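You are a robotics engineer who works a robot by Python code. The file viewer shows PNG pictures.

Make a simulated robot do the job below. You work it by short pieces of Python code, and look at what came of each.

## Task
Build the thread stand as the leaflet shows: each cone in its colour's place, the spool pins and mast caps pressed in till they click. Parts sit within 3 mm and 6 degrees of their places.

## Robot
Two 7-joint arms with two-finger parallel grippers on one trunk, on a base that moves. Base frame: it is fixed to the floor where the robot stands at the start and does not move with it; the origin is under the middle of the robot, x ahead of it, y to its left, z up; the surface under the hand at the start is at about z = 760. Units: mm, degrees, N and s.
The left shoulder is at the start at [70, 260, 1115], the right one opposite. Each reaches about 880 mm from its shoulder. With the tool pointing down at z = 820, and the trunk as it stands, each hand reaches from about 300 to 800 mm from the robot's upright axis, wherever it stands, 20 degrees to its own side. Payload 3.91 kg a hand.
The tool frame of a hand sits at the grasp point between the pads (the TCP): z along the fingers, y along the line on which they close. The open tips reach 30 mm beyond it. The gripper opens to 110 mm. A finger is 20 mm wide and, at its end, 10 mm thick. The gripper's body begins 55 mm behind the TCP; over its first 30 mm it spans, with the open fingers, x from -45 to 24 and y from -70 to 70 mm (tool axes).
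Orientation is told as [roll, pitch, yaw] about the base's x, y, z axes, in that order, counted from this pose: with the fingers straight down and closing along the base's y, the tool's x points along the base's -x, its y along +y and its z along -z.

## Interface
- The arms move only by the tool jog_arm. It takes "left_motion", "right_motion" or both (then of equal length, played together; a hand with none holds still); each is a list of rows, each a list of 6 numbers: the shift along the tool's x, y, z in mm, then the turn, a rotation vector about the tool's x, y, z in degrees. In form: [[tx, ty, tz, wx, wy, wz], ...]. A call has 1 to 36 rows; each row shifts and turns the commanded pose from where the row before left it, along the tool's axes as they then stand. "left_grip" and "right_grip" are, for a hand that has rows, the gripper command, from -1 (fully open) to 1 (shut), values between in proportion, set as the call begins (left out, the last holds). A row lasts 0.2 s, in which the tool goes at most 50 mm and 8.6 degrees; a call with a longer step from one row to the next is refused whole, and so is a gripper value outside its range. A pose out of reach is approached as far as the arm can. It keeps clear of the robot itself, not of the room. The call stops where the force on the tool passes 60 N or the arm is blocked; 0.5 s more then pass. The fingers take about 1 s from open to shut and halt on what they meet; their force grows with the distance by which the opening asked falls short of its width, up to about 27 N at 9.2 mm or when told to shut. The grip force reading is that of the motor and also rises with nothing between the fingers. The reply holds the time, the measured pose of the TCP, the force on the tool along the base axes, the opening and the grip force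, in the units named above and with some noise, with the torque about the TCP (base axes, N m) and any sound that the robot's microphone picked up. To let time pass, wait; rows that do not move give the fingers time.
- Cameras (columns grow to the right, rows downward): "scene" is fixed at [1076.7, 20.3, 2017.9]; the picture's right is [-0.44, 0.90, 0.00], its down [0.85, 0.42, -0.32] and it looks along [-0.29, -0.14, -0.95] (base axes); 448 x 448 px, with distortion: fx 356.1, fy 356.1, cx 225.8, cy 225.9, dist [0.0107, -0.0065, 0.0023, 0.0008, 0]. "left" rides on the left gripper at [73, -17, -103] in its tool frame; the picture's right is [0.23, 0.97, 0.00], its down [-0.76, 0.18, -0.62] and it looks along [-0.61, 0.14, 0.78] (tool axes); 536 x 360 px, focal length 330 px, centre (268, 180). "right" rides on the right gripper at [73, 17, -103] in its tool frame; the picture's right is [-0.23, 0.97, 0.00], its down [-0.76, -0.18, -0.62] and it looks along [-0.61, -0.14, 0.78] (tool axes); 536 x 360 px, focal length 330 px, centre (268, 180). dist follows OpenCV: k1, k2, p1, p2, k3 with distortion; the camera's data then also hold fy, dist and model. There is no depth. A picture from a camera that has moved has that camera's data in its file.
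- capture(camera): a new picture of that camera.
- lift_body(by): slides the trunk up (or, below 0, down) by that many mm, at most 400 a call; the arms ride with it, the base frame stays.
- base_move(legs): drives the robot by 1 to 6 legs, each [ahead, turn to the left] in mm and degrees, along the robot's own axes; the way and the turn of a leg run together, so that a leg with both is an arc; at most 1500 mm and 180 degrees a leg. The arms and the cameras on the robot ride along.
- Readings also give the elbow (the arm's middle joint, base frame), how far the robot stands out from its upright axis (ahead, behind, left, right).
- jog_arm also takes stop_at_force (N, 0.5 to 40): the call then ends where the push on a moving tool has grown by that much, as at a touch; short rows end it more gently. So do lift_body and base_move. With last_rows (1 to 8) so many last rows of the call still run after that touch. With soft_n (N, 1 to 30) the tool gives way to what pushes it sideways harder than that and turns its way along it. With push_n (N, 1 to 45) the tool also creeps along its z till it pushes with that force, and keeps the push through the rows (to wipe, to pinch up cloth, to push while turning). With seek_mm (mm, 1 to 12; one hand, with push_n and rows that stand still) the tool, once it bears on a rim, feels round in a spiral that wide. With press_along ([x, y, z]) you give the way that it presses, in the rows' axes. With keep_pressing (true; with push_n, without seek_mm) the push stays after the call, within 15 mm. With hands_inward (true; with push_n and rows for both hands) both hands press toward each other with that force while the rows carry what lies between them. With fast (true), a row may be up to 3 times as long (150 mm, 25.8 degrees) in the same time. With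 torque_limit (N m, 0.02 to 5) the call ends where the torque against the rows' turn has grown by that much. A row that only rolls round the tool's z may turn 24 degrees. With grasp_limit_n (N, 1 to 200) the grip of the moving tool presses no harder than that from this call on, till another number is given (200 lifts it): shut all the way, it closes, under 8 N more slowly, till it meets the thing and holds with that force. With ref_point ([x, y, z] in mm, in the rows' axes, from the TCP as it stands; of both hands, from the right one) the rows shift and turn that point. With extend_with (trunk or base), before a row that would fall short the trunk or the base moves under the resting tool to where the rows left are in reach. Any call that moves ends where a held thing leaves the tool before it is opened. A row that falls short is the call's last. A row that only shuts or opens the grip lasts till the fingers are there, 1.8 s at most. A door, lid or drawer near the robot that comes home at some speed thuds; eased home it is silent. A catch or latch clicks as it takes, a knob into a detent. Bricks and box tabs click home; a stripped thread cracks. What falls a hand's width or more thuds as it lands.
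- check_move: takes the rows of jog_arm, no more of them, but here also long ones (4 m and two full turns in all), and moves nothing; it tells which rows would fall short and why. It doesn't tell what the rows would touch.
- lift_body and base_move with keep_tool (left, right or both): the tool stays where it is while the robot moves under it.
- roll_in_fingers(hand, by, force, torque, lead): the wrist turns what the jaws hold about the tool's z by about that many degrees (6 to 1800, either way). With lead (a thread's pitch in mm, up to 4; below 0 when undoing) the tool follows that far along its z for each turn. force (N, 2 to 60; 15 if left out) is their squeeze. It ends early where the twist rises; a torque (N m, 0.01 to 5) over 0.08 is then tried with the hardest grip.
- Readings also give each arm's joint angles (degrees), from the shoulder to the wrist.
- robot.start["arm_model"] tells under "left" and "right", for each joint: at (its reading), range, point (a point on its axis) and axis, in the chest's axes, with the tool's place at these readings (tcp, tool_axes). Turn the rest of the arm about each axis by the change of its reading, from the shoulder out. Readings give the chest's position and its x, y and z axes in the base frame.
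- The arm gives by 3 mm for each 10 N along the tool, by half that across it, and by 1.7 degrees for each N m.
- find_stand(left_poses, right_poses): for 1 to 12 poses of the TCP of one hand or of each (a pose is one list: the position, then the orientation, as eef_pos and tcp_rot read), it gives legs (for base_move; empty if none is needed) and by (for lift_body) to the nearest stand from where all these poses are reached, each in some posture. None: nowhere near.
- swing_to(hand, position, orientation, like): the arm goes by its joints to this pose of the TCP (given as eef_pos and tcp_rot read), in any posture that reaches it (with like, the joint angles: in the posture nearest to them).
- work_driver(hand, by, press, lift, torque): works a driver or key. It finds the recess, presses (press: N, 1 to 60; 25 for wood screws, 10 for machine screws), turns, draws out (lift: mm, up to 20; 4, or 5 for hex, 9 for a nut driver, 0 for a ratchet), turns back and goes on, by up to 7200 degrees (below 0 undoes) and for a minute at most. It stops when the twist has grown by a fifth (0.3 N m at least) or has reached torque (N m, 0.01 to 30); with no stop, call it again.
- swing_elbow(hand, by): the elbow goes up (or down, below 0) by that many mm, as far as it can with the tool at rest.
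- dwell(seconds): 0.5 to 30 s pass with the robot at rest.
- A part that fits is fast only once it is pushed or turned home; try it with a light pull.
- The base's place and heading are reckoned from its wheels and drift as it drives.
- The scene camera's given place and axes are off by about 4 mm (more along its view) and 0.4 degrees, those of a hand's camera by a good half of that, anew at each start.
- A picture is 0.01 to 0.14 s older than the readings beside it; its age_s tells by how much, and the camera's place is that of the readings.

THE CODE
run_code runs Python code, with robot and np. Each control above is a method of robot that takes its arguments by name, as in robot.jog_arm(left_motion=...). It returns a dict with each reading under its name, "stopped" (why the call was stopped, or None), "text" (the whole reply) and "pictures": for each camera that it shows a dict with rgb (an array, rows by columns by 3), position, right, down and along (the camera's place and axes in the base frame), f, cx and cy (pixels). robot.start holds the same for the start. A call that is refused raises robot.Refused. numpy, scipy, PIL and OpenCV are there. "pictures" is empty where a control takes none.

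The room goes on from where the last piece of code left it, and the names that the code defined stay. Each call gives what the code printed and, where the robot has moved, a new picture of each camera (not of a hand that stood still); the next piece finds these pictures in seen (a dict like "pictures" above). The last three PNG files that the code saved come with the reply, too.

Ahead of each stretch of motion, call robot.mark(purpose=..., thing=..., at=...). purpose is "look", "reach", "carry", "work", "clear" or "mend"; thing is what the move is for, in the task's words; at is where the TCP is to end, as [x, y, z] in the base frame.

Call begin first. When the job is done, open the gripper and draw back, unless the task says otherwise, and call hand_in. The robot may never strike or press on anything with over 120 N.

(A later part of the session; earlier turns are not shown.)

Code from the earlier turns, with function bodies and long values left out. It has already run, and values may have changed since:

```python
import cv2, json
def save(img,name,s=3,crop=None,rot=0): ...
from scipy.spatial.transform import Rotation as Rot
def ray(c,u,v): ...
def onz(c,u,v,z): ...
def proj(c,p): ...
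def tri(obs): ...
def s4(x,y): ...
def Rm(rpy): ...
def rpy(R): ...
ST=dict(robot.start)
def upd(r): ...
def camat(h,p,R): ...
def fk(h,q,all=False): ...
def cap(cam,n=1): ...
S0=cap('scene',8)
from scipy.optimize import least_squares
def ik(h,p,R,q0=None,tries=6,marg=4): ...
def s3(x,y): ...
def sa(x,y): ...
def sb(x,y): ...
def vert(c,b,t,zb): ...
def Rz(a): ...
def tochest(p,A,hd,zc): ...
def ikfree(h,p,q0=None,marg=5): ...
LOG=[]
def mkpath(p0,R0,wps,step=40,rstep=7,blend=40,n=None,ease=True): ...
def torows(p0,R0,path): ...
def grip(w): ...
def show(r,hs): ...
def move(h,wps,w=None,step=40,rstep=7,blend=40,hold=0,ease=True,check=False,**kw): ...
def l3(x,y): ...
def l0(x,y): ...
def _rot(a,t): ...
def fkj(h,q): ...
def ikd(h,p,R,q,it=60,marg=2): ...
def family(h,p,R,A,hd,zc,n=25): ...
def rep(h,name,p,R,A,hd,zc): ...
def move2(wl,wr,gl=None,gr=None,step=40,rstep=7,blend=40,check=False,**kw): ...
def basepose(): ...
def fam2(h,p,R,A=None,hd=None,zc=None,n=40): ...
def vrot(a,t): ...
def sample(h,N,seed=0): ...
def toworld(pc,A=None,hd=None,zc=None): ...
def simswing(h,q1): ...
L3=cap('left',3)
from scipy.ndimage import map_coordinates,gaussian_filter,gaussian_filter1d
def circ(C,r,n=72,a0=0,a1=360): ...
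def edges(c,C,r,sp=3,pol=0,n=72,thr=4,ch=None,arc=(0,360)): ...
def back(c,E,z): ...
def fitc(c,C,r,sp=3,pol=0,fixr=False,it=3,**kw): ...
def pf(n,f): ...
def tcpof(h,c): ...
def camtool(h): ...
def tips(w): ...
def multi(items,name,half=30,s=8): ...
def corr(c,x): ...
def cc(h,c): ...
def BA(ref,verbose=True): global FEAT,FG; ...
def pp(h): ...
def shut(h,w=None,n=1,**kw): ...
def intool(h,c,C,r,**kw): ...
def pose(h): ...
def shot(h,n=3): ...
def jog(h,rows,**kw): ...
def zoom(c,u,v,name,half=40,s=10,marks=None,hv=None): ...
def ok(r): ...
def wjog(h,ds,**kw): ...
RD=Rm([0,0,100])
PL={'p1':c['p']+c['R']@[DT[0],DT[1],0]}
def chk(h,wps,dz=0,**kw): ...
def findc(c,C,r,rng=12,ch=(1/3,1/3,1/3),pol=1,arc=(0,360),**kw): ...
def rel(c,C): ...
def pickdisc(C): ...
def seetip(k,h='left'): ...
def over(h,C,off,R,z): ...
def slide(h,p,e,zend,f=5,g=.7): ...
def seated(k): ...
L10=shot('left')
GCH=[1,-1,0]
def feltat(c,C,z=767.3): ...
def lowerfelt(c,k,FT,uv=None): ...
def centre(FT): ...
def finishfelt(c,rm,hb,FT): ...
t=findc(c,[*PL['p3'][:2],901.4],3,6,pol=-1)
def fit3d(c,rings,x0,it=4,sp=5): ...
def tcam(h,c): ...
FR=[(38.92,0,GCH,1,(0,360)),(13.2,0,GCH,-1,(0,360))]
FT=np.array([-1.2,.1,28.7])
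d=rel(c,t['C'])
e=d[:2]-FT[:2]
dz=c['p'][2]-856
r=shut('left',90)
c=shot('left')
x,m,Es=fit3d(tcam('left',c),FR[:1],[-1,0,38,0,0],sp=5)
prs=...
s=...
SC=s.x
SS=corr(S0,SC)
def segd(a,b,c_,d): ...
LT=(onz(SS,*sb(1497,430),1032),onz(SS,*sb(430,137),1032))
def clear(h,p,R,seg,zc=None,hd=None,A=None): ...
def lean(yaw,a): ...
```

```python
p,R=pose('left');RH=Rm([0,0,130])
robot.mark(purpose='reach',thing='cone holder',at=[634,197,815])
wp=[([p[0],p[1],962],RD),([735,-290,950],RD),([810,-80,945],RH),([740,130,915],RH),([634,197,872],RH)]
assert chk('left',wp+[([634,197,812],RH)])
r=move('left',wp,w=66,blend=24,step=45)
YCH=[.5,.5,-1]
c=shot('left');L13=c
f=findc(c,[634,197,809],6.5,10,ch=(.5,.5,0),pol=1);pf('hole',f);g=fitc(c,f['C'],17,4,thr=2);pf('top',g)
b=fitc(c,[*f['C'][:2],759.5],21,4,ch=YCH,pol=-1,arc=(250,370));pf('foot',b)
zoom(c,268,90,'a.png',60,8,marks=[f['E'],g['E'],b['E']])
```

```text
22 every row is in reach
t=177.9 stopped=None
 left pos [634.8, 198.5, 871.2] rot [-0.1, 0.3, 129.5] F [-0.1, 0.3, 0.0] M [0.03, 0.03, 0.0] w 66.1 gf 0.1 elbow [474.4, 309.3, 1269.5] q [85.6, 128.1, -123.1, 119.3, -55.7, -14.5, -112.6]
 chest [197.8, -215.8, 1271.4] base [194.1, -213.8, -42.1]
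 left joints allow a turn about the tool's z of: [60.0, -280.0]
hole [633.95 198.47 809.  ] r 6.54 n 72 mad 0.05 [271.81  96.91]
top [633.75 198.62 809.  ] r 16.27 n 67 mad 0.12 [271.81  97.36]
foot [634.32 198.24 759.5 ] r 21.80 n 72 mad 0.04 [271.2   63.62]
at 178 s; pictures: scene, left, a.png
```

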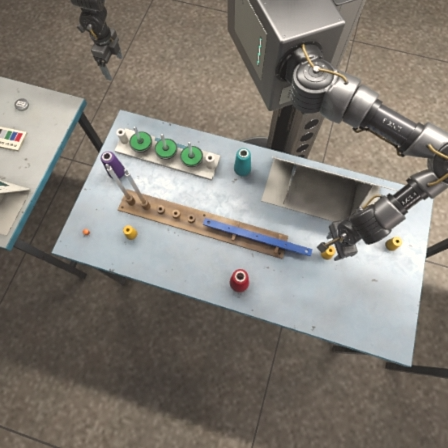

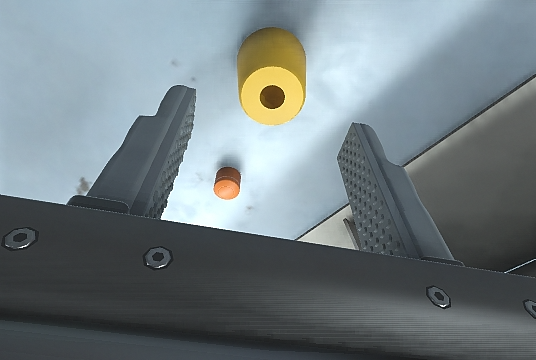

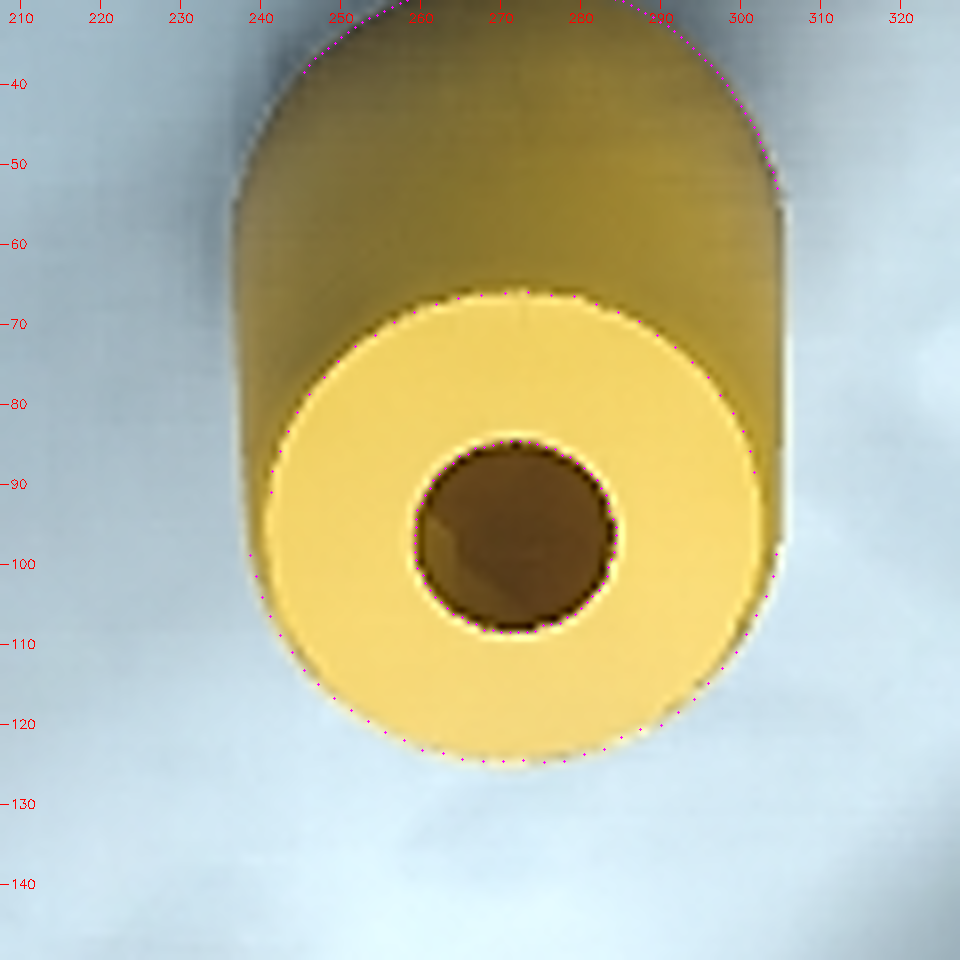

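```python
def godown(h,c,C,z):
    d=rel(c,C);dz=c['p'][2]-z
    return jog(h,[[d[0]*.45,d[1]*.45,dz*.2],[d[0]*.45,d[1]*.45,dz*.35],[d[0]*.1,d[1]*.1,dz*.3],[0,0,dz*.15]])
HR=[(6.54,0,(.5,.5,0),1,(0,360)),(21.8,50,YCH,-1,(-60,60))]
r=godown('left',c,f['C'],813)
c=shot('left');f=findc(c,[*f['C'][:2],809.5],6.5,5,ch=(.5,.5,0),pol=1);pf('hole',f);HT=rel(c,f['C']);print(HT)
r=shut('left',grasp_limit_n=15);c=shot('left')
f=intool('left',c,[HT[0],0,HT[2]],6.5,sp=5,ch=(.5,.5,0),pol=1);pf('hole in tool',f)
b=intool('left',c,[*f['C'][:2],HT[2]+50],21.8,sp=4,ch=YCH,pol=-1,arc=(-60,60),fixr=True);pf('foot in tool',b)
```

```text
t=179.0 stopped=None
 left pos [633.7, 199.3, 813.0] rot [-0.1, 0.3, 129.5] F [0.0, 0.2, 0.9] M [-0.02, 0.02, 0.0] w 66.1 gf 0.1 elbow [483.9, 307.2, 1227.0] q [95.0, 126.1, -137.4, 112.0, -49.3, -17.7, -118.0]
 chest [197.8, -215.9, 1271.6] base [194.1, -213.8, -42.1]
 left joints allow a turn about the tool's z of: [60.0, -290.0]
hole [634.21 197.74 809.5 ] r 6.52 n 72 mad 0.04 [274.26 157.73]
[1.03 0.84 3.82]
t=180.9 stopped=None
 left pos [633.8, 199.3, 813.5] rot [-0.2, 0.3, 129.5] F [-0.5, 0.7, 0.6] M [-0.01, 0.0, 0.0] w 37.9 gf 13.1 elbow [483.6, 304.5, 1232.2] q [94.8, 126.1, -137.2, 112.1, -49.3, -17.7, -117.9]
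 chest [197.9, -216.0, 1271.6] base [194.1, -213.8, -42.1]
 left joints allow a turn about the tool's z of: [60.0, -290.0]
hole in tool [ 1.39 -0.13  3.82] r 6.52 n 72 mad 0.04 [271.94 156.49]
foot in tool [ 1.09 -0.02 53.82] r 21.80 n 72 mad 0.03 [271.24  99.74]
at 181 s; pictures: scene, left
```

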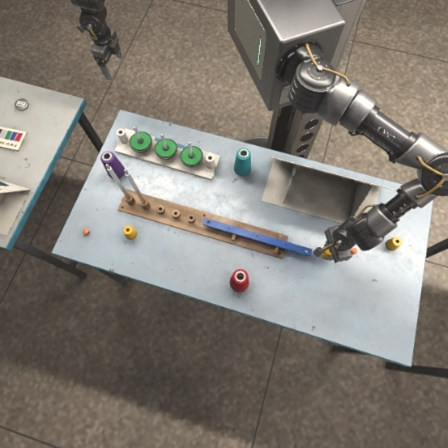

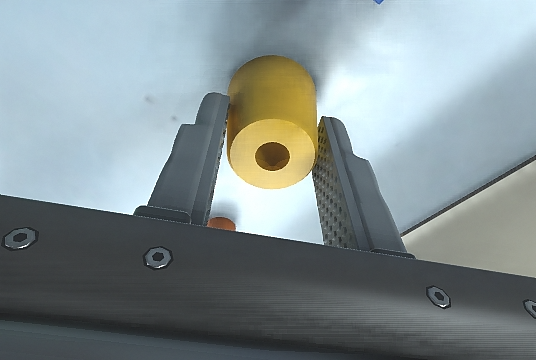

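```python
HB=b['C'].copy();p,R=pose('left')
robot.mark(purpose='carry',thing='cone holder',at=[556,-622,868])
wp=[([p[0],p[1],885],RH),([740,130,920],RH),([805,-80,955],RH),([730,-290,970],RD),([605,-400,980],RD),(np.array([*PL['p1'][:2],970])-RD@[HB[0],0,0],RD)]
assert chk('left',wp)
r=move('left',wp,blend=40,step=42)
def seedish(h,k,PLk=None):
    c=shot(h);C=[*(PL[k] if PLk is None else PLk)[:2],810.3]
    fe=findc(c,C,38.9,6,ch=GCH,pol=1);fe=fitc(c,fe['C'],38.9,2,ch=GCH,pol=1,fixr=True);pf('felt',fe);return c,fe
def holderin(h,c,x0):
    f=intool(h,c,[x0[0],0,x0[2]],6.5,sp=5,ch=(.5,.5,0),pol=1);g=intool(h,c,f['C'],16.2,sp=2,thr=2);b=intool(h,c,[*f['C'][:2],x0[2]+50],21.8,sp=5,ch=YCH,pol=-1,arc=(-60,60),fixr=True);pf('hole in tool',f);pf('top',g);pf('foot in tool',b);return f,b
c,fe=seedish('left','p1');f,b=holderin('left',c,HT);print('felt in tool',rel(c,fe['C']),'vs known',fe['C'][:2]-PL['p1'][:2])
zoom(c,268,90,'a.png',90,6,marks=[fe['E'],f['E'],b['E']])
```

```text
23 every row is in reach
t=186.6 stopped=None
 left pos [562.4, -623.1, 970.6] rot [0.5, -0.1, 100.5] F [-0.4, -0.1, 0.4] M [-0.01, 0.02, 0.02] w 37.9 gf 13.1 elbow [611.7, -396.1, 1303.5] q [97.0, -13.9, -114.3, 63.8, -68.9, 17.7, -48.2]
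 chest [197.9, -215.9, 1272.7] base [194.1, -213.8, -42.1]
 left joints allow a turn about the tool's z of: [150.0, -230.0]
felt [ 556.17 -621.98  810.3 ] r 38.90 n 33 mad 0.07 [275.04  44.65]
hole in tool [ 1.47 -0.15  3.82] r 6.50 n 72 mad 0.03 [271.95 156.31]
top [ 1.4  -0.14  3.82] r 15.94 n 70 mad 0.05 [271.94 156.46]
foot in tool [ 1.2  -0.09 53.82] r 21.80 n 61 mad 0.03 [271.14  99.51]
felt in tool [ -2.55   4.47 159.99] vs known [-0.23  0.42]
at 187 s; pictures: scene, left, a.png
```

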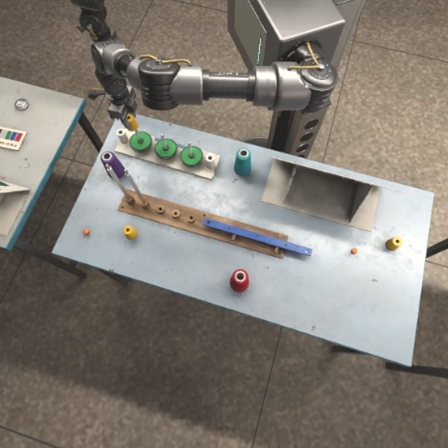

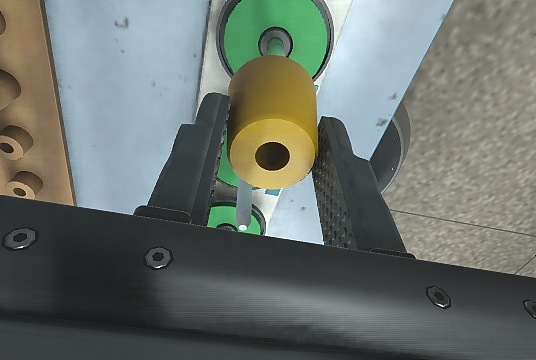

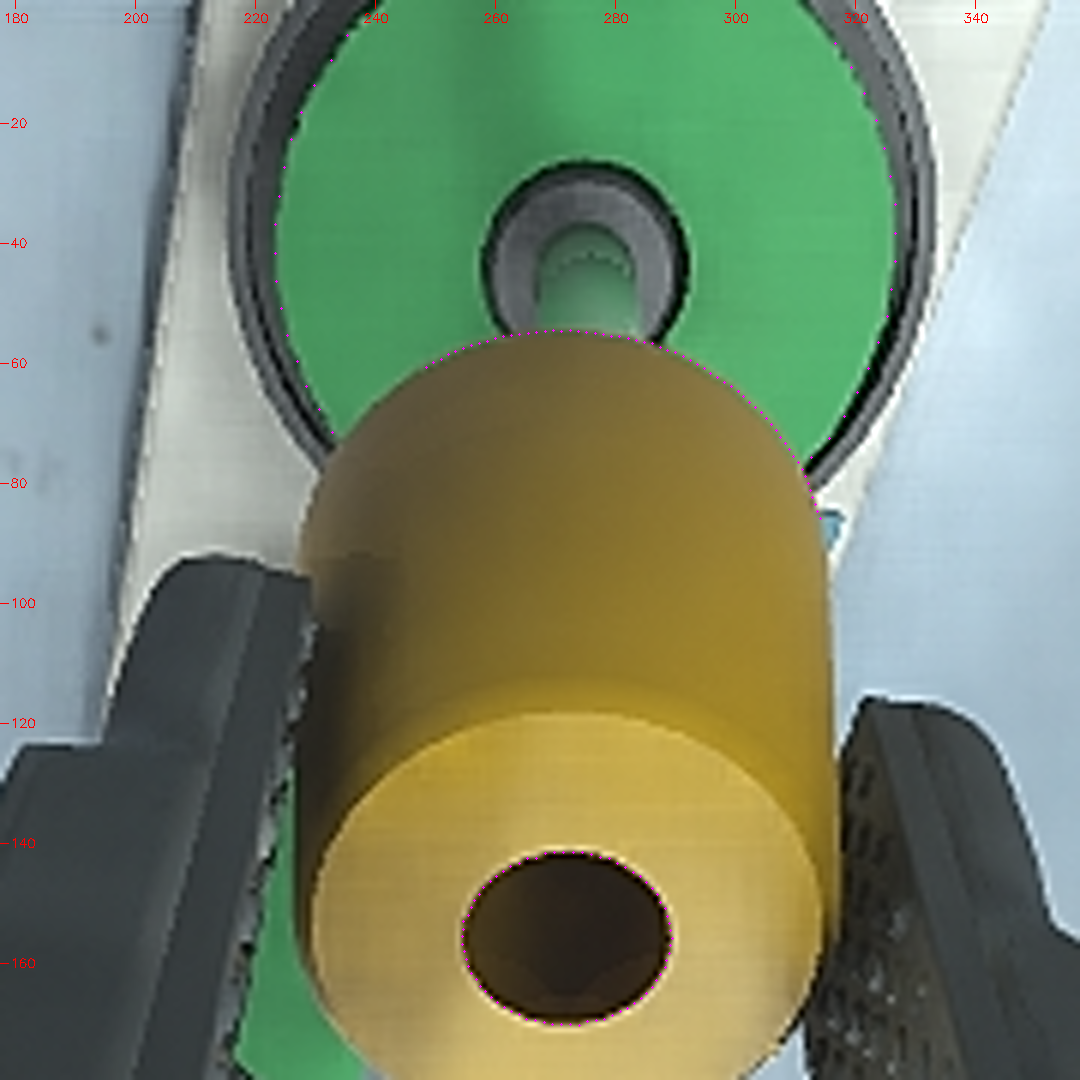

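```python
def insert(h,c,C,off,R,zclear,zend,f=4,slow=10,**kw):
    p0,R0=c['p'],c['R'];t=np.array([C[0],C[1],0])-np.r_[(R@np.array(off))[:2],0]
    path=mkpath(p0,R0,[([t[0],t[1],zclear],R)],step=4.5,ease=False)
    z=zclear
    while z>zend+1e-6:
        z=max(zend,z-(5 if z-5>=zend+slow else 2.5));path.append((np.array([t[0],t[1],z]),R))
    return jog(h,torows(p0,R0,path),stop_at_force=f,**kw)
robot.mark(purpose='carry',thing='cone holder',at=[556,-621,868])
r=insert('left',c,(fe['C']+PL['p1'])/2,b['C'],RD,961,859,slow=14)
c=shot('left');f,b=holderin('left',c,HT);print(c['p'],'holder bottom z',c['p'][2]-53.8)
```

```text
t=192.0 stopped=stopped in row 24 (left hand): the force on the tool changed by as much as was asked; the commanded pose now lies on the row's line, as far along as the tool got
 left pos [554.3, -620.2, 870.7] rot [-0.2, 0.2, 99.9] F [-0.2, -0.2, 0.1] M [0.02, -0.03, 0.02] w 37.9 gf 13.8 elbow [596.3, -407.5, 1232.8] q [86.1, -16.9, -120.7, 56.5, -62.7, 12.3, -50.7]
 chest [197.7, -216.2, 1272.7] base [194.1, -213.8, -42.1]
 left joints allow a turn about the tool's z of: [140.0, -240.0]
 stopped in row 24 (left hand): the force on the tool changed by as much as was asked; the commanded pose now lies on the row's line, as far along as the tool got
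hole in tool [ 1.09 -0.15  3.82] r 6.66 n 46 mad 0.06 [271.73 157.13]
top [ 1.15 -0.17  3.82] r 15.94 n 64 mad 0.08 [271.71 156.99]
foot in tool [ 1.34  0.   53.82] r 21.80 n 72 mad 0.03 [271.39  99.3 ]
[ 555.46 -620.12  870.44] holder bottom z 816.6361906864611
at 192 s; pictures: scene, left
```

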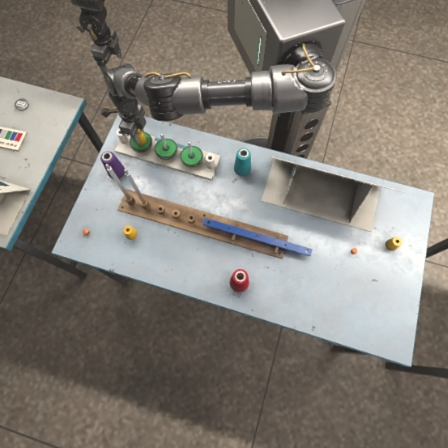

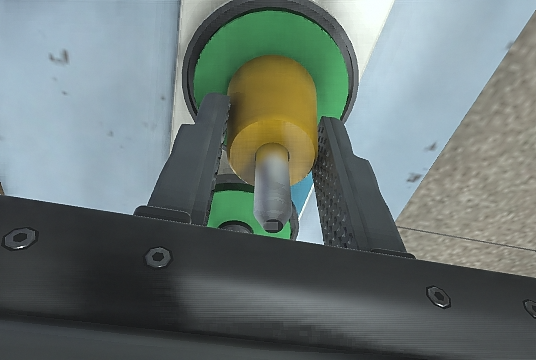

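```python
robot.mark(purpose='clear',thing='cone holder',at=[556,-621,950])
r=shut('left',66);c=shot('left')
g=fitc(c,[556,-621.5,865.5],16,4,thr=2,arc=(200,360));pf('top after release',g);print(rel(c,g['C']))
p,R=pose('left');RH=Rm([0,0,170])
robot.mark(purpose='reach',thing='cone holder',at=[498,396,813])
wp=[([p[0],p[1],962],RD),([605,-400,960],RD),([735,-290,950],Rm([0,0,115])),([810,-80,945],Rm([0,0,130])),([760,220,915],Rm([0,0,155])),([610,400,890],RH),([499,396,872],RH)]
assert chk('left',wp+[([498,396,812],RH)])
r=move('left',wp,blend=24,step=45)
c=shot('left');L14=c
f=findc(c,[498,396,809.5],6.5,12,ch=(.5,.5,0),pol=1);pf('hole',f);print(rel(c,f['C']))
```

```text
t=192.8 stopped=None
 left pos [554.4, -618.6, 869.4] rot [-0.3, 0.2, 99.9] F [0.0, 0.1, -0.1] M [-0.03, -0.01, 0.02] w 66.1 gf 0.0 elbow [596.3, -407.5, 1232.8] q [86.1, -16.8, -120.6, 56.9, -62.7, 12.1, -50.6]
 chest [197.6, -216.1, 1272.7] base [194.1, -213.8, -42.1]
 left joints allow a turn about the tool's z of: [140.0, -240.0]
top after release [ 555.34 -620.95  865.5 ] r 15.94 n 68 mad 0.03 [271.57 155.27]
[ 1.89 -0.4   3.83]
32 every row is in reach
t=199.5 stopped=None
 left pos [501.0, 394.4, 876.6] rot [0.1, -0.2, 169.5] F [-0.1, -0.4, 0.6] M [0.0, -0.04, 0.02] w 66.1 gf 0.0 elbow [352.7, 304.9, 1305.0] q [80.2, 146.3, -129.3, 92.6, -45.1, 6.3, -112.6]
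 chest [197.9, -216.0, 1270.2] base [194.1, -213.8, -42.1]
 left joints allow a turn about the tool's z of: [70.0, -280.0]
hole [498.52 393.88 809.5 ] r 6.50 n 72 mad 0.05 [271.02  95.98]
[-2.54  0.8  66.5 ]
at 200 s; pictures: scene, left
```

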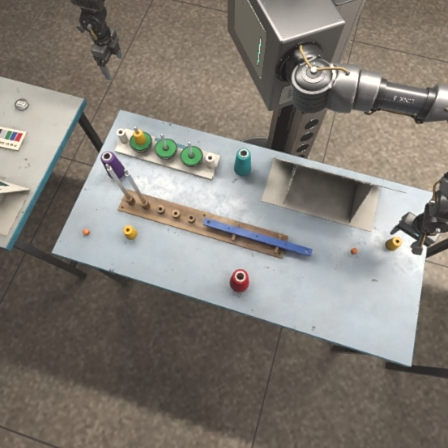

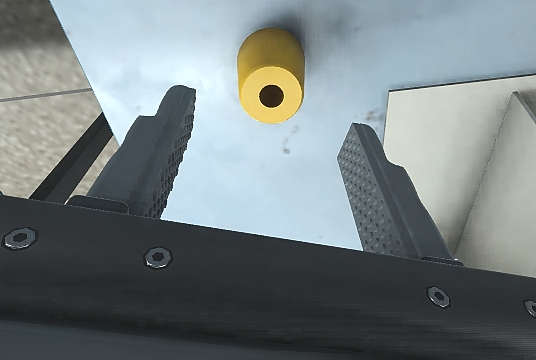

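```python
r=godown('left',c,f['C'],813)
c=shot('left');f=findc(c,[*f['C'][:2],809.5],6.5,5,ch=(.5,.5,0),pol=1);pf('hole',f);HT=rel(c,f['C']);print(HT)
assert np.abs(HT[:2]).max()<4 and r['stopped'] is None
r=shut('left',grasp_limit_n=15);c=shot('left');f,b=holderin('left',c,HT)
assert 35<ST['left_width']<41
p,R=pose('left')
robot.mark(purpose='carry',thing='cone holder',at=[539,-518,869])
wp=[([p[0]+5,p[1],880],RH),([620,400,895],RH),([760,220,920],Rm([0,0,155])),([805,-80,955],Rm([0,0,130])),([730,-290,970],Rm([0,0,112])),([605,-400,980],RD),(np.array([*PL['p2'][:2],970])-RD@[b['C'][0],0,0],RD)]
assert chk('left',wp)
r=move('left',wp,blend=40,step=42)
c,fe=seedish('left','p2');f,b=holderin('left',c,HT);print('felt in tool',rel(c,fe['C']),'vs known',fe['C'][:2]-PL['p2'][:2])
```

```text
t=200.8 stopped=None
 left pos [498.0, 395.6, 814.6] rot [0.1, -0.2, 169.5] F [0.2, 0.0, 0.0] M [-0.02, -0.02, 0.03] w 66.1 gf 0.1 elbow [371.4, 309.0, 1259.3] q [87.6, 142.6, -140.4, 85.5, -38.4, 5.4, -113.9]
 chest [197.0, -214.9, 1272.6] base [194.1, -213.8, -42.1]
 left joints allow a turn about the tool's z of: [60.0, -290.0]
hole [498.07 393.56 809.5 ] r 6.52 n 72 mad 0.03 [275.9  159.02]
[0.06 1.73 4.62]
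t=202.7 stopped=None
 left pos [498.5, 394.1, 813.8] rot [-0.1, -0.1, 169.8] F [-0.3, -0.9, 0.4] M [-0.02, -0.02, 0.0] w 35.4 gf 16.2 elbow [372.5, 308.4, 1259.9] q [87.6, 142.5, -140.4, 85.5, -38.4, 5.3, -113.6]
 chest [196.9, -215.0, 1272.5] base [194.1, -213.8, -42.1]
 left joints allow a turn about the tool's z of: [60.0, -290.0]
hole in tool [-0.56  0.03  4.62] r 6.52 n 72 mad 0.05 [271.18 159.51]
top [-0.57  0.04  4.62] r 15.94 n 69 mad 0.07 [271.18 159.51]
foot in tool [-0.28 -0.06 54.62] r 21.80 n 72 mad 0.03 [270.52 101.53]
28 every row is in reach
t=204.6 stopped=stopped in row 8 (left hand): the held thing left the tool; the commanded pose is now the measured one
 left pos [644.3, 365.8, 900.8] rot [0.1, -0.1, 167.4] F [-0.3, 0.5, -0.2] M [0.0, -0.01, 0.01] w 7.8 gf 0.0 elbow [468.8, 304.4, 1312.8] q [76.0, 129.2, -120.4, 89.1, -49.1, 9.4, -99.7]
 chest [195.9, -214.7, 1276.7] base [194.1, -213.8, -42.1]
 left joints allow a turn about the tool's z of: [100.0, -280.0]
 stopped in row 8 (left hand): the held thing left the tool; the commanded pose is now the measured one
felt [ 539.8 -514.2  810.3] r 38.90 n 0 mad nan [1379.28  209.09]
hole in tool [-0.17  0.38  4.62] r 6.57 n 38 mad 0.20 [272.31 158.84]
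top [-0.52  0.43  4.62] r 16.57 n 19 mad 0.19 [272.21 159.61]
foot in tool [-0.17  0.38 54.62] r 21.80 n 0 mad nan [271.43 101.51]
felt in tool [ 89.48 881.47  93.08] vs known [0.6 4.8]
at 205 s; pictures: scene, left
```

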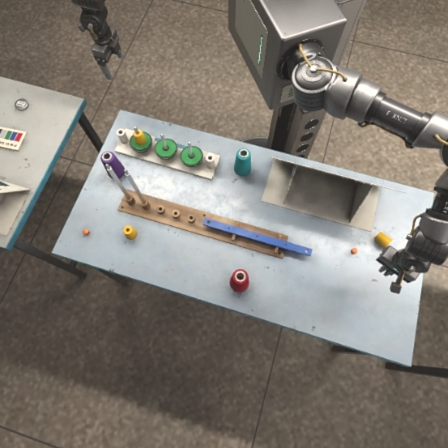

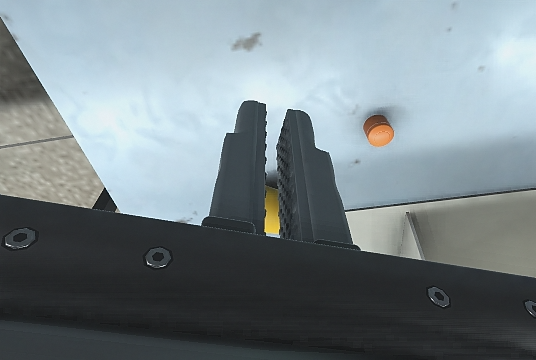

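```python
print(LOG[-1]['text'][-300:])
S2=cap('scene',6);zoom(S2,385,240,'a.png',40,12)
S2b=cap('scene',6);print(np.abs(S2b['rgb'][225:255,370:400].astype(int)-S2['rgb'][225:255,370:400]).max())
c=shot('left');zoom(c,272,205,'b.png',40,10)
```

```text
eading: [194.1, -213.8, -42.1]
stands out: [601.0, 284.0, 809.0, 548.0]
chest position: [195.9, -214.7, 1276.7]
chest axes: [[0.7444, -0.6677, 0.002], [0.6677, 0.7444, 0.0], [-0.0015, 0.0014, 1.0]]
stopped in row 8 (left hand): the held thing left the tool; the commanded pose is now the measured one
2
at 205 s; pictures: a.png, b.png
```

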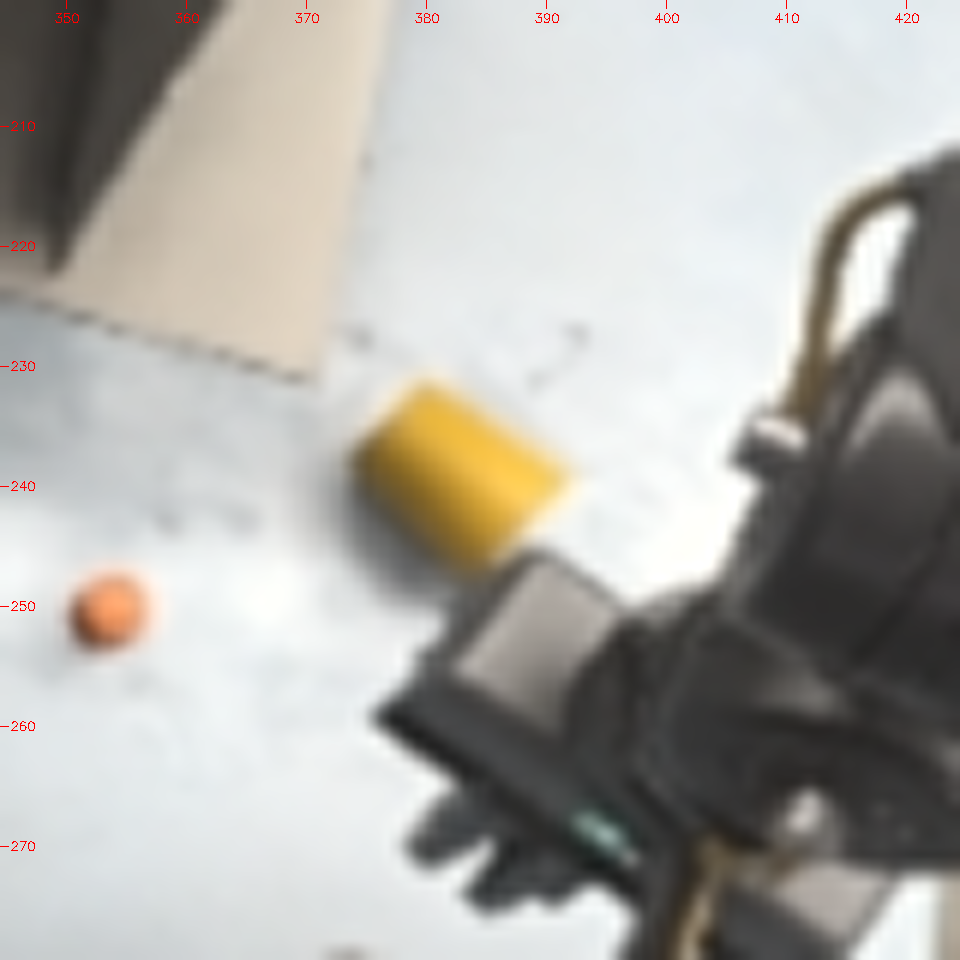

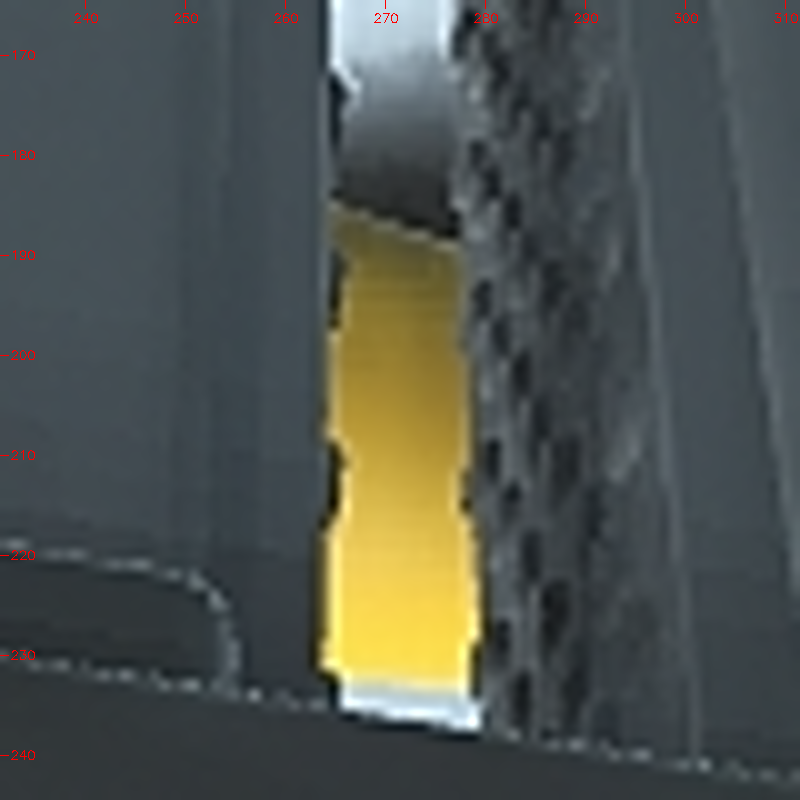

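```python
nar=(onz(SS,373.6,237.6,776.5)+onz(SS,380.2,231.2,776.5))/2;wid=(onz(SS,384.3,247.5,781.5)+onz(SS,392.2,239.3,781.5))/2
print(nar,wid,np.linalg.norm(nar-wid));ctr=(nar+wid)/2;u=wid-nar;yw=np.degrees(np.arctan2(u[1],u[0]))+180;print(ctr,yw)
R1_=lean(yw,-25);g1=ctr-R1_[:,2]*8
clear('left',g1,R1_,LT)
R1b=lean(200,-25);sp=np.array([760,260,779.]);R2_=lean(200,50);R3_=lean(200,-46)
clear('left',sp-R2_[:,2]*8,R2_,LT)
chk('left',[(g1-R1_[:,2]*80,R1_),(g1,R1_),(g1+[0,0,25],R1_),([680,370,810],lean(225,-25)),(sp-R1b[:,2]*8,R1b),(sp-R2_[:,2]*8,R2_)])
chk('left',[(sp-R2_[:,2]*8,R2_),([780,200,880],lean(200,0)),([760,-100,930],R3_),([640,-350,960],R3_),([545,-516,950],R3_),([545,-516,845],R3_)])
```

```text
[491.48 332.2  776.5 ] [507.74 378.07 781.5 ] 48.92563718896868
[499.61 355.13 779.  ] 250.4806253301429
[501. 358. 786.] [   0.  -25. -110.] err 0
    [-56.  71. -78.  59.  59.  33.  34.] elbow [ 564.  272. 1186.] upper 185 fore 119 j5 144 j6 168
    [ 107.  135. -145.   55.  -68.   28.  -54.] elbow [ 435.  299. 1176.] upper 145 fore 104 j5 168 j6 168
    [ -43.   70. -101.   53.   71.   26.   44.] elbow [ 567.  264. 1164.] upper 169 fore 120 j5 155 j6 168
    [ -37.   68. -114.   50.   77.   21.   48.] elbow [ 567.  260. 1151.] upper 159 fore 120 j5 162 j6 168
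[754. 258. 784.] [   0.   50. -160.] err 0
    [-16.  81. -90.  94.  56. -51. -54.] elbow [ 649.  223. 1189.] upper 206 fore 140 j5 144 j6 196
    [  -1.   81. -107.   94.   57.  -52.  -52.] elbow [ 659.  214. 1187.] upper 206 fore 143 j5 146 j6 196
    [  25.   78. -141.   93.   60.  -56.  -46.] elbow [ 680.  192. 1180.] upper 206 fore 151 j5 152 j6 196
30 left hand would fall short: row 21, 22, 23, 24, 25, 26, 27, 28, 29, 30 (row 21: joint 3, 4, 5 at its end (1 is at the shoulder); short by 7.0 mm and 3.0 degrees; another posture of the arm reaches the last pose; with extend_with the robot looks for a place from which the rows are in reach)
33 every row is in reach
at 205 s; pictures: scene
```

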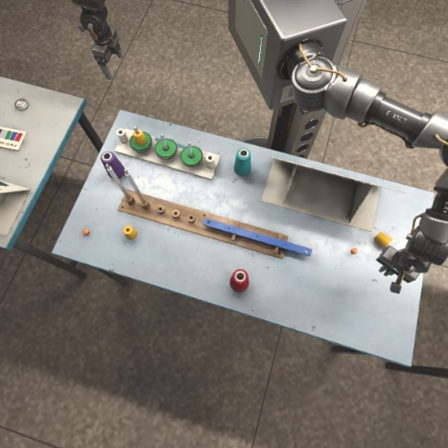

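```python
for sp,yb in [((720,250),205),((735,230),200),((750,200),195)]:
    sp=np.array([*sp,779.]);R1b=lean(yb,-25);R2_=lean(yb,50);R3_=lean(200,-46);print(sp,yb)
    a=[(g1-R1_[:,2]*80,R1_),(g1,R1_),(g1+[15,0,38],R1_),([620,320,825],lean(228,-25)),(sp-R1b[:,2]*8+[0,0,25],R1b),(sp-R1b[:,2]*8,R1b),(sp-R2_[:,2]*8,R2_)]
    chk('left',a)
    chk('left',a+[([760,180,880],lean(200,0)),([760,-100,930],R3_),([545,-516,950],R3_)])
    clear('left',sp-R2_[:,2]*8,R2_,LT)
```

```text
[720. 250. 779.] 205
29 every row is in reach
36 every row is in reach
[714. 247. 784.] [   0.   50. -155.] err 0
    [-20.  78. -88.  99.  65. -57. -61.] elbow [ 637.  227. 1173.] upper 195 fore 108 j5 114 j6 169
    [   9.   77. -124.   99.   69.  -61.  -55.] elbow [ 663.  202. 1165.] upper 196 fore 116 j5 119 j6 169
    [  22.   75. -142.   98.   71.  -64.  -51.] elbow [ 678.  186. 1159.] upper 195 fore 121 j5 122 j6 169
[735. 230. 779.] 200
30 every row is in reach
36 left hand would fall short: row 31, 32, 33, 34, 35, 36 (row 31: joint 1 at its end (1 is at the shoulder); short by 18.0 mm and 0.0 degrees; another posture of the arm reaches the last pose; with extend_with the robot looks for a place from which the rows are in reach)
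[729. 228. 784.] [   0.   50. -160.] err 0
    [-15.  78. -92.  99.  66. -55. -66.] elbow [ 643.  222. 1172.] upper 196 fore 115 j5 121 j6 175
    [   6.   77. -119.   99.   70.  -58.  -62.] elbow [ 662.  204. 1167.] upper 196 fore 121 j5 124 j6 175
    [  23.   75. -141.   98.   73.  -61.  -58.] elbow [ 679.  185. 1159.] upper 195 fore 127 j5 128 j6 175
[750. 200. 779.] 195
30 every row is in reach
36 left hand would fall short: row 31, 32, 33, 34, 35, 36 (row 31: joint 1 at its end (1 is at the shoulder); short by 12.0 mm and 0.0 degrees; another posture of the arm reaches the last pose; with extend_with the robot looks for a place from which the rows are in reach)
[744. 198. 784.] [   0.   50. -165.] err 0
    [-36.  76. -62. 101.  62. -50. -77.] elbow [ 620.  238. 1173.] upper 192 fore 113 j5 125 j6 180
    [   4.   78. -112.  100.   70.  -55.  -69.] elbow [ 661.  205. 1167.] upper 196 fore 127 j5 131 j6 180
    [  16.   77. -128.  100.   72.  -57.  -67.] elbow [ 673.  193. 1163.] upper 196 fore 130 j5 133 j6 180
    [  26.   74. -142.   99.   74.  -59.  -64.] elbow [ 685.  179. 1158.] upper 196 fore 134 j5 136 j6 180
at 205 s; pictures: scene
```

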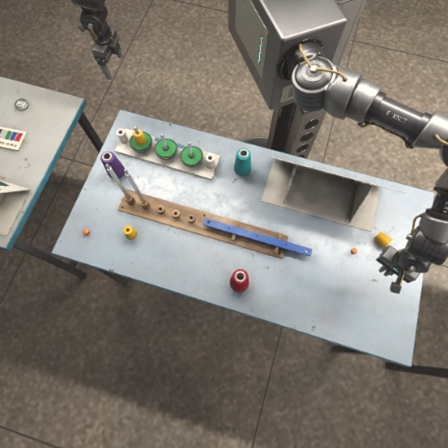

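```python
for sp,yb in [((770,250),255),((790,220),265),((760,270),270)]:
    sp=np.array([*sp,779.]);R1b=lean(yb,-25);R2_=lean(yb,50);R3_=lean(205,-46);print(sp,yb)
    a=[(g1-R1_[:,2]*80,R1_),(g1,R1_),(g1+[15,0,38],R1_),([640,320,825],R1_),(sp-R1b[:,2]*8+[0,0,25],R1b),(sp-R1b[:,2]*8,R1b),(sp-R2_[:,2]*8,R2_)]
    chk('left',a)
    chk('left',a+[([780,170,870],lean(yb,0)),([770,-120,920],lean(240,-46)),([545,-516,950],R3_)],step=150,rstep=25)
    clear('left',sp-R2_[:,2]*8,R2_,LT)
```

```text
[770. 250. 779.] 255
29 every row is in reach
17 every row is in reach
[768. 244. 784.] [   0.   50. -105.] err 0
    [  64.   69. -144.   91.  -58.  -39.   66.] elbow [ 747.  106. 1189.] upper 216 fore 269 j5 282 j6 276
    [ 27.  76. -88.  89. -68. -49.  54.] elbow [ 702.  164. 1171.] upper 204 fore 256 j5 290 j6 276
    [ 11.  76. -67.  88. -71. -52.  50.] elbow [ 687.  177. 1162.] upper 198 fore 246 j5 292 j6 276
[790. 220. 779.] 265
30 every row is in reach
17 every row is in reach
[789. 214. 784.] [  0.  50. -95.] err 0
    [  68.   64. -144.   84.  -63.  -25.   73.] elbow [ 762.   70. 1184.] upper 215 fore 291 j5 314 j6 312
    [ 37.  71. -92.  80. -78. -39.  61.] elbow [ 721.  130. 1154.] upper 199 fore 269 j5 328 j6 312
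    [ 28.  71. -79.  79. -81. -43.  59.] elbow [ 711.  139. 1146.] upper 193 fore 259 j5 331 j6 312
[760. 270. 779.] 270
29 every row is in reach
17 every row is in reach
[760. 264. 784.] [  0.  50. -90.] err 0
    [  65.   68. -145.   84.  -59.  -24.   72.] elbow [ 749.  101. 1188.] upper 216 fore 284 j5 308 j6 304
    [  40.   75. -104.   81.  -69.  -34.   63.] elbow [ 717.  146. 1173.] upper 207 fore 271 j5 317 j6 304
    [ 22.  75. -79.  80. -74. -39.  59.] elbow [ 700.  163. 1162.] upper 199 fore 258 j5 321 j6 304
    [ 13.  75. -66.  79. -76. -42.  57.] elbow [ 690.  171. 1155.] upper 195 fore 249 j5 323 j6 304
    [ 151.  144. -145.   86.  -44.  -95.  -32.] elbow [ 493.  190. 1007.] upper 14 fore 35 j5 257 j6 304
    [ 158.  141. -144.   78.  -82.  -95.    0.] elbow [ 531.  176. 1007.] upper 41 fore 65 j5 295 j6 304
at 205 s; pictures: scene
```

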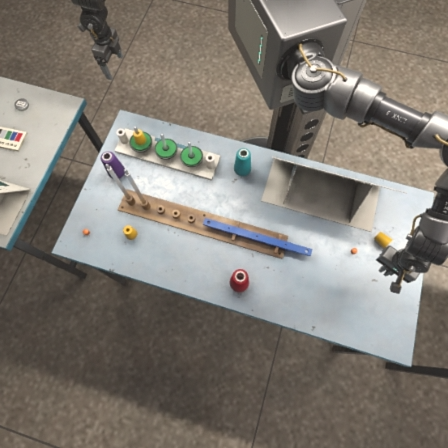

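```python
robot.mark(purpose='mend',thing='cone holder',at=g1.round().tolist())
r=move('left',[([570,390,885],lean(215,-15)),(g1-R1_[:,2]*85,R1_)],w=76)
c=shot('left');L15=c
def ymask(c):
    a=c['rgb'].astype(float);return ((a[...,0]+a[...,1])/2-a[...,2])
def frustum(C,a,r0=21.9,r1=16.8,L=50,n=48):
    a=a/np.linalg.norm(a);e1=np.cross(a,[0.3,0.2,1]);e1/=np.linalg.norm(e1);e2=np.cross(a,e1);t=np.linspace(0,2*np.pi,n,endpoint=False)[:,None];ring=np.cos(t)*e1+np.sin(t)*e2
    return np.r_[C-a*L/2+r0*ring,C+a*(L/2-1)+r1*ring,C+a*L/2+(r1-.9)*ring]
def outline(c,thr=14,roi=None):
    m=(gaussian_filter(ymask(c),.6)>thr).astype(np.uint8);n,lab,st,cen=cv2.connectedComponentsWithStats(m)
    i=1+np.argmin([np.linalg.norm(cen[k]-roi)+(1e3 if st[k,4]<300 else 0) for k in range(1,n)])
    return max(cv2.findContours((lab==i).astype(np.uint8),cv2.RETR_EXTERNAL,cv2.CHAIN_APPROX_NONE)[0],key=len)[:,0].astype(float)
def silres(c,pts,E):
    H=cv2.convexHull(proj(c,pts).astype(np.float32));return np.array([cv2.pointPolygonTest(H,(float(x),float(y)),True)-.4 for x,y in E])
def lying(c,C,yaw):
    E=outline(c,roi=proj(c,C))[::2]
    def mk(x): return frustum(np.array([x[0],x[1],778.9]),np.array([np.cos(np.radians(x[2])),np.sin(np.radians(x[2])),-.103]))
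    s=least_squares(lambda x:silres(c,mk(x),E),[C[0],C[1],yaw],loss='cauchy',f_scale=1.5,diff_step=1e-4);print('lying',s.x,'mad',np.median(np.abs(s.fun)))
    zoom(c,*proj(c,[*s.x[:2],779]),'a.png',70,6,marks=[proj(c,mk(s.x))]);return s.x
X=lying(c,ctr,yw)
```

```text
t=207.9 stopped=None
 left pos [512.1, 392.9, 862.9] rot [0.1, -24.9, -109.4] F [0.2, -0.7, 0.0] M [0.04, -0.03, 0.0] w 76.1 gf 0.0 elbow [450.8, 307.9, 1235.0] q [94.5, 131.1, -138.4, 55.6, -70.5, 37.5, -54.6]
 chest [196.8, -216.1, 1275.2] base [194.1, -213.8, -42.1]
 left joints allow a turn about the tool's z of: [130.0, -230.0]
lying [500.37 355.38 249.41] mad 0.49431966047641657
at 208 s; pictures: scene, left, a.png
```

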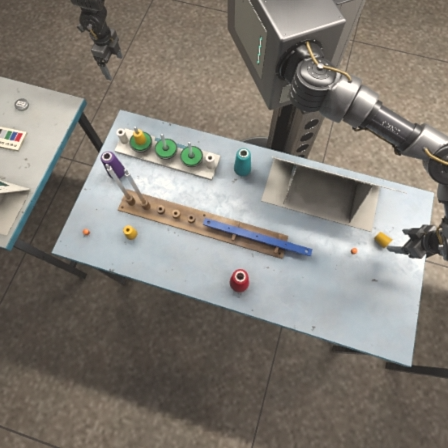

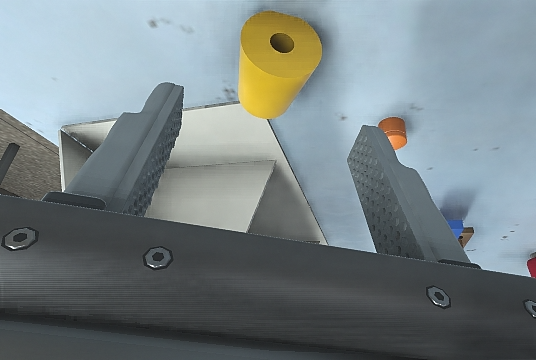

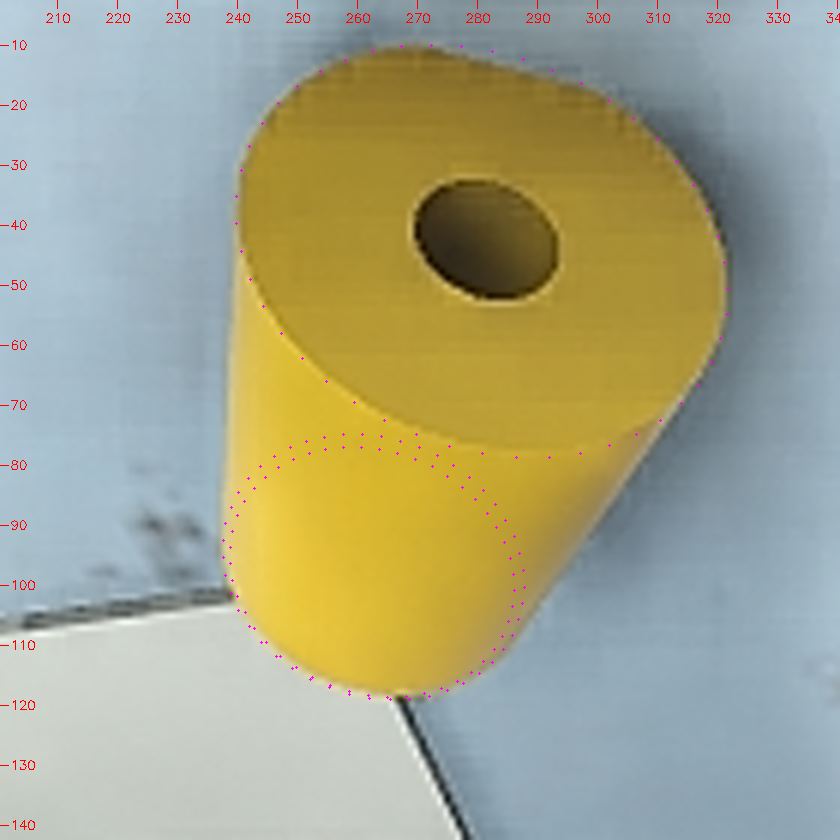

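```python
yw=X[2];R1_=lean(yw,-25);un=np.array([np.cos(np.radians(yw)),np.sin(np.radians(yw)),0]);g1=np.array([X[0],X[1],795.5])+4*un
r=move('left',[(g1-R1_[:,2]*30,R1_),(g1,R1_)],step=22,blend=8)
r=shut('left',grasp_limit_n=12);c=shot('left')
zoom(c,270,110,'a.png',90,5)
```

```text
t=209.2 stopped=None
 left pos [499.0, 352.3, 796.7] rot [0.0, -25.1, -110.4] F [0.4, 0.1, -0.5] M [0.0, 0.0, -0.03] w 76.1 gf 0.0 elbow [423.9, 301.9, 1189.5] q [104.3, 136.0, -142.0, 59.8, -67.9, 26.7, -52.4]
 chest [197.1, -216.1, 1275.3] base [194.1, -213.8, -42.1]
 left joints allow a turn about the tool's z of: [120.0, -230.0]
t=211.8 stopped=None
 left pos [499.0, 352.3, 796.4] rot [0.0, -25.1, -110.4] F [-0.6, -0.5, 0.1] M [-0.02, -0.01, -0.02] w 36.2 gf 10.0 elbow [424.9, 301.3, 1189.3] q [104.4, 135.9, -142.2, 59.7, -67.8, 26.7, -52.4]
 chest [196.9, -216.2, 1275.3] base [194.1, -213.8, -42.1]
 left joints allow a turn about the tool's z of: [120.0, -230.0]
at 212 s; pictures: scene, left, a.png
```

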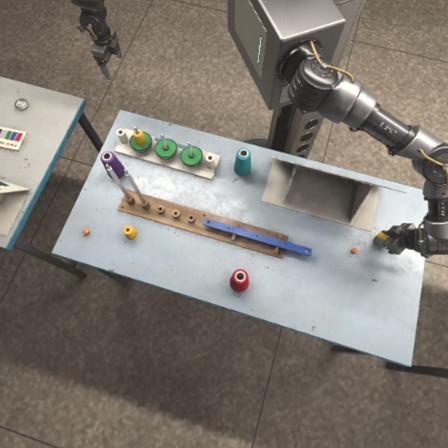

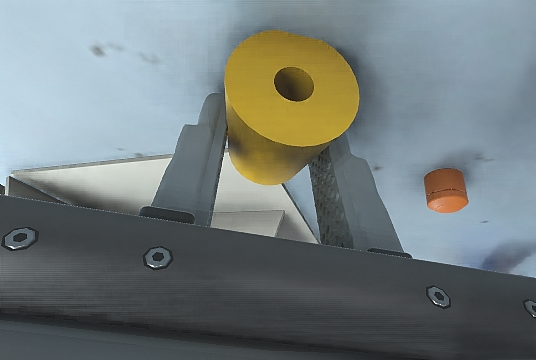

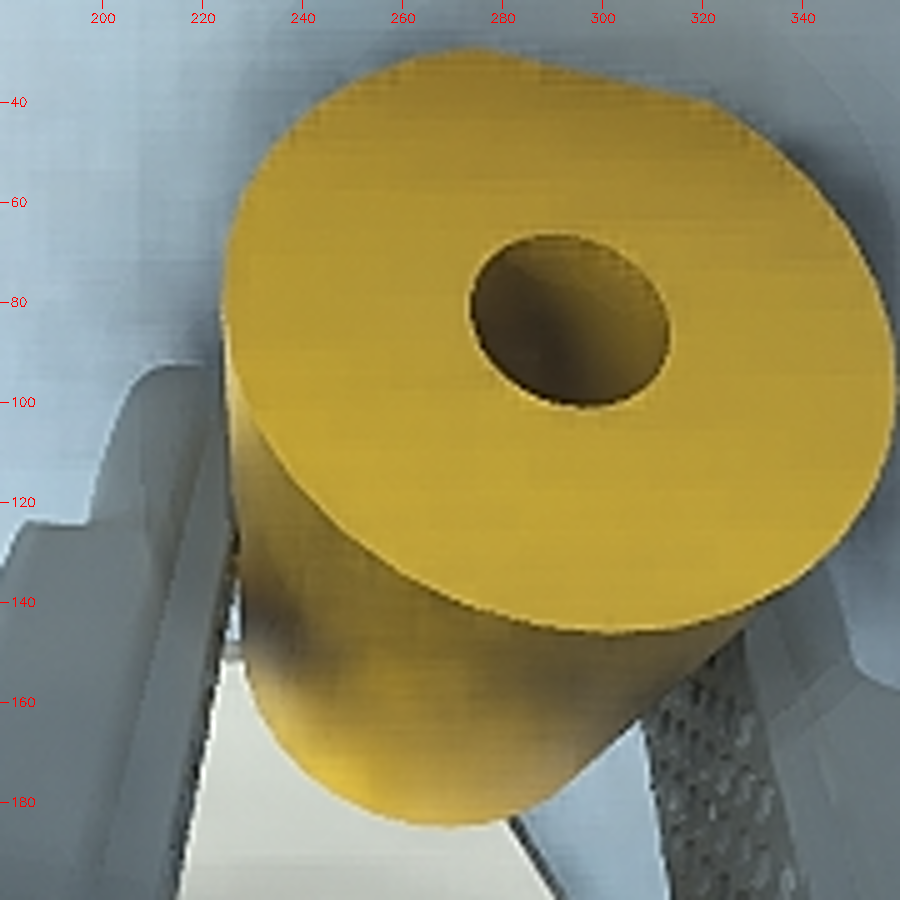

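```python
robot.mark(purpose='mend',thing='cone holder',at=[770,250,796])
R1b=lean(255,-25)
wp=[(g1+[3,0,18],R1_),([625,352,815],R1_),([768,250,815],R1b),([768,248,803],R1b)]
assert chk('left',wp)
r=move('left',wp,step=30,blend=30)
assert r['stopped'] is None
r=wjog('left',[[0,0,-2.5]]*5,stop_at_force=2)
c=shot('left');zoom(c,270,110,'a.png',90,5)
```

```text
8 left hand would fall short: row 8 (row 8: joint 3, 5 at its end (1 is at the shoulder); short by 33.0 mm and 1.0 degrees; another posture of the arm reaches the last pose; with extend_with the robot looks for a place from which the rows are in reach)
Traceback (most recent call last):
  File "code85", line 5, in <module>
    assert chk('left',wp)
           ~~~^^^^^^^^^^^
AssertionError
at 212 s; pictures: scene
```

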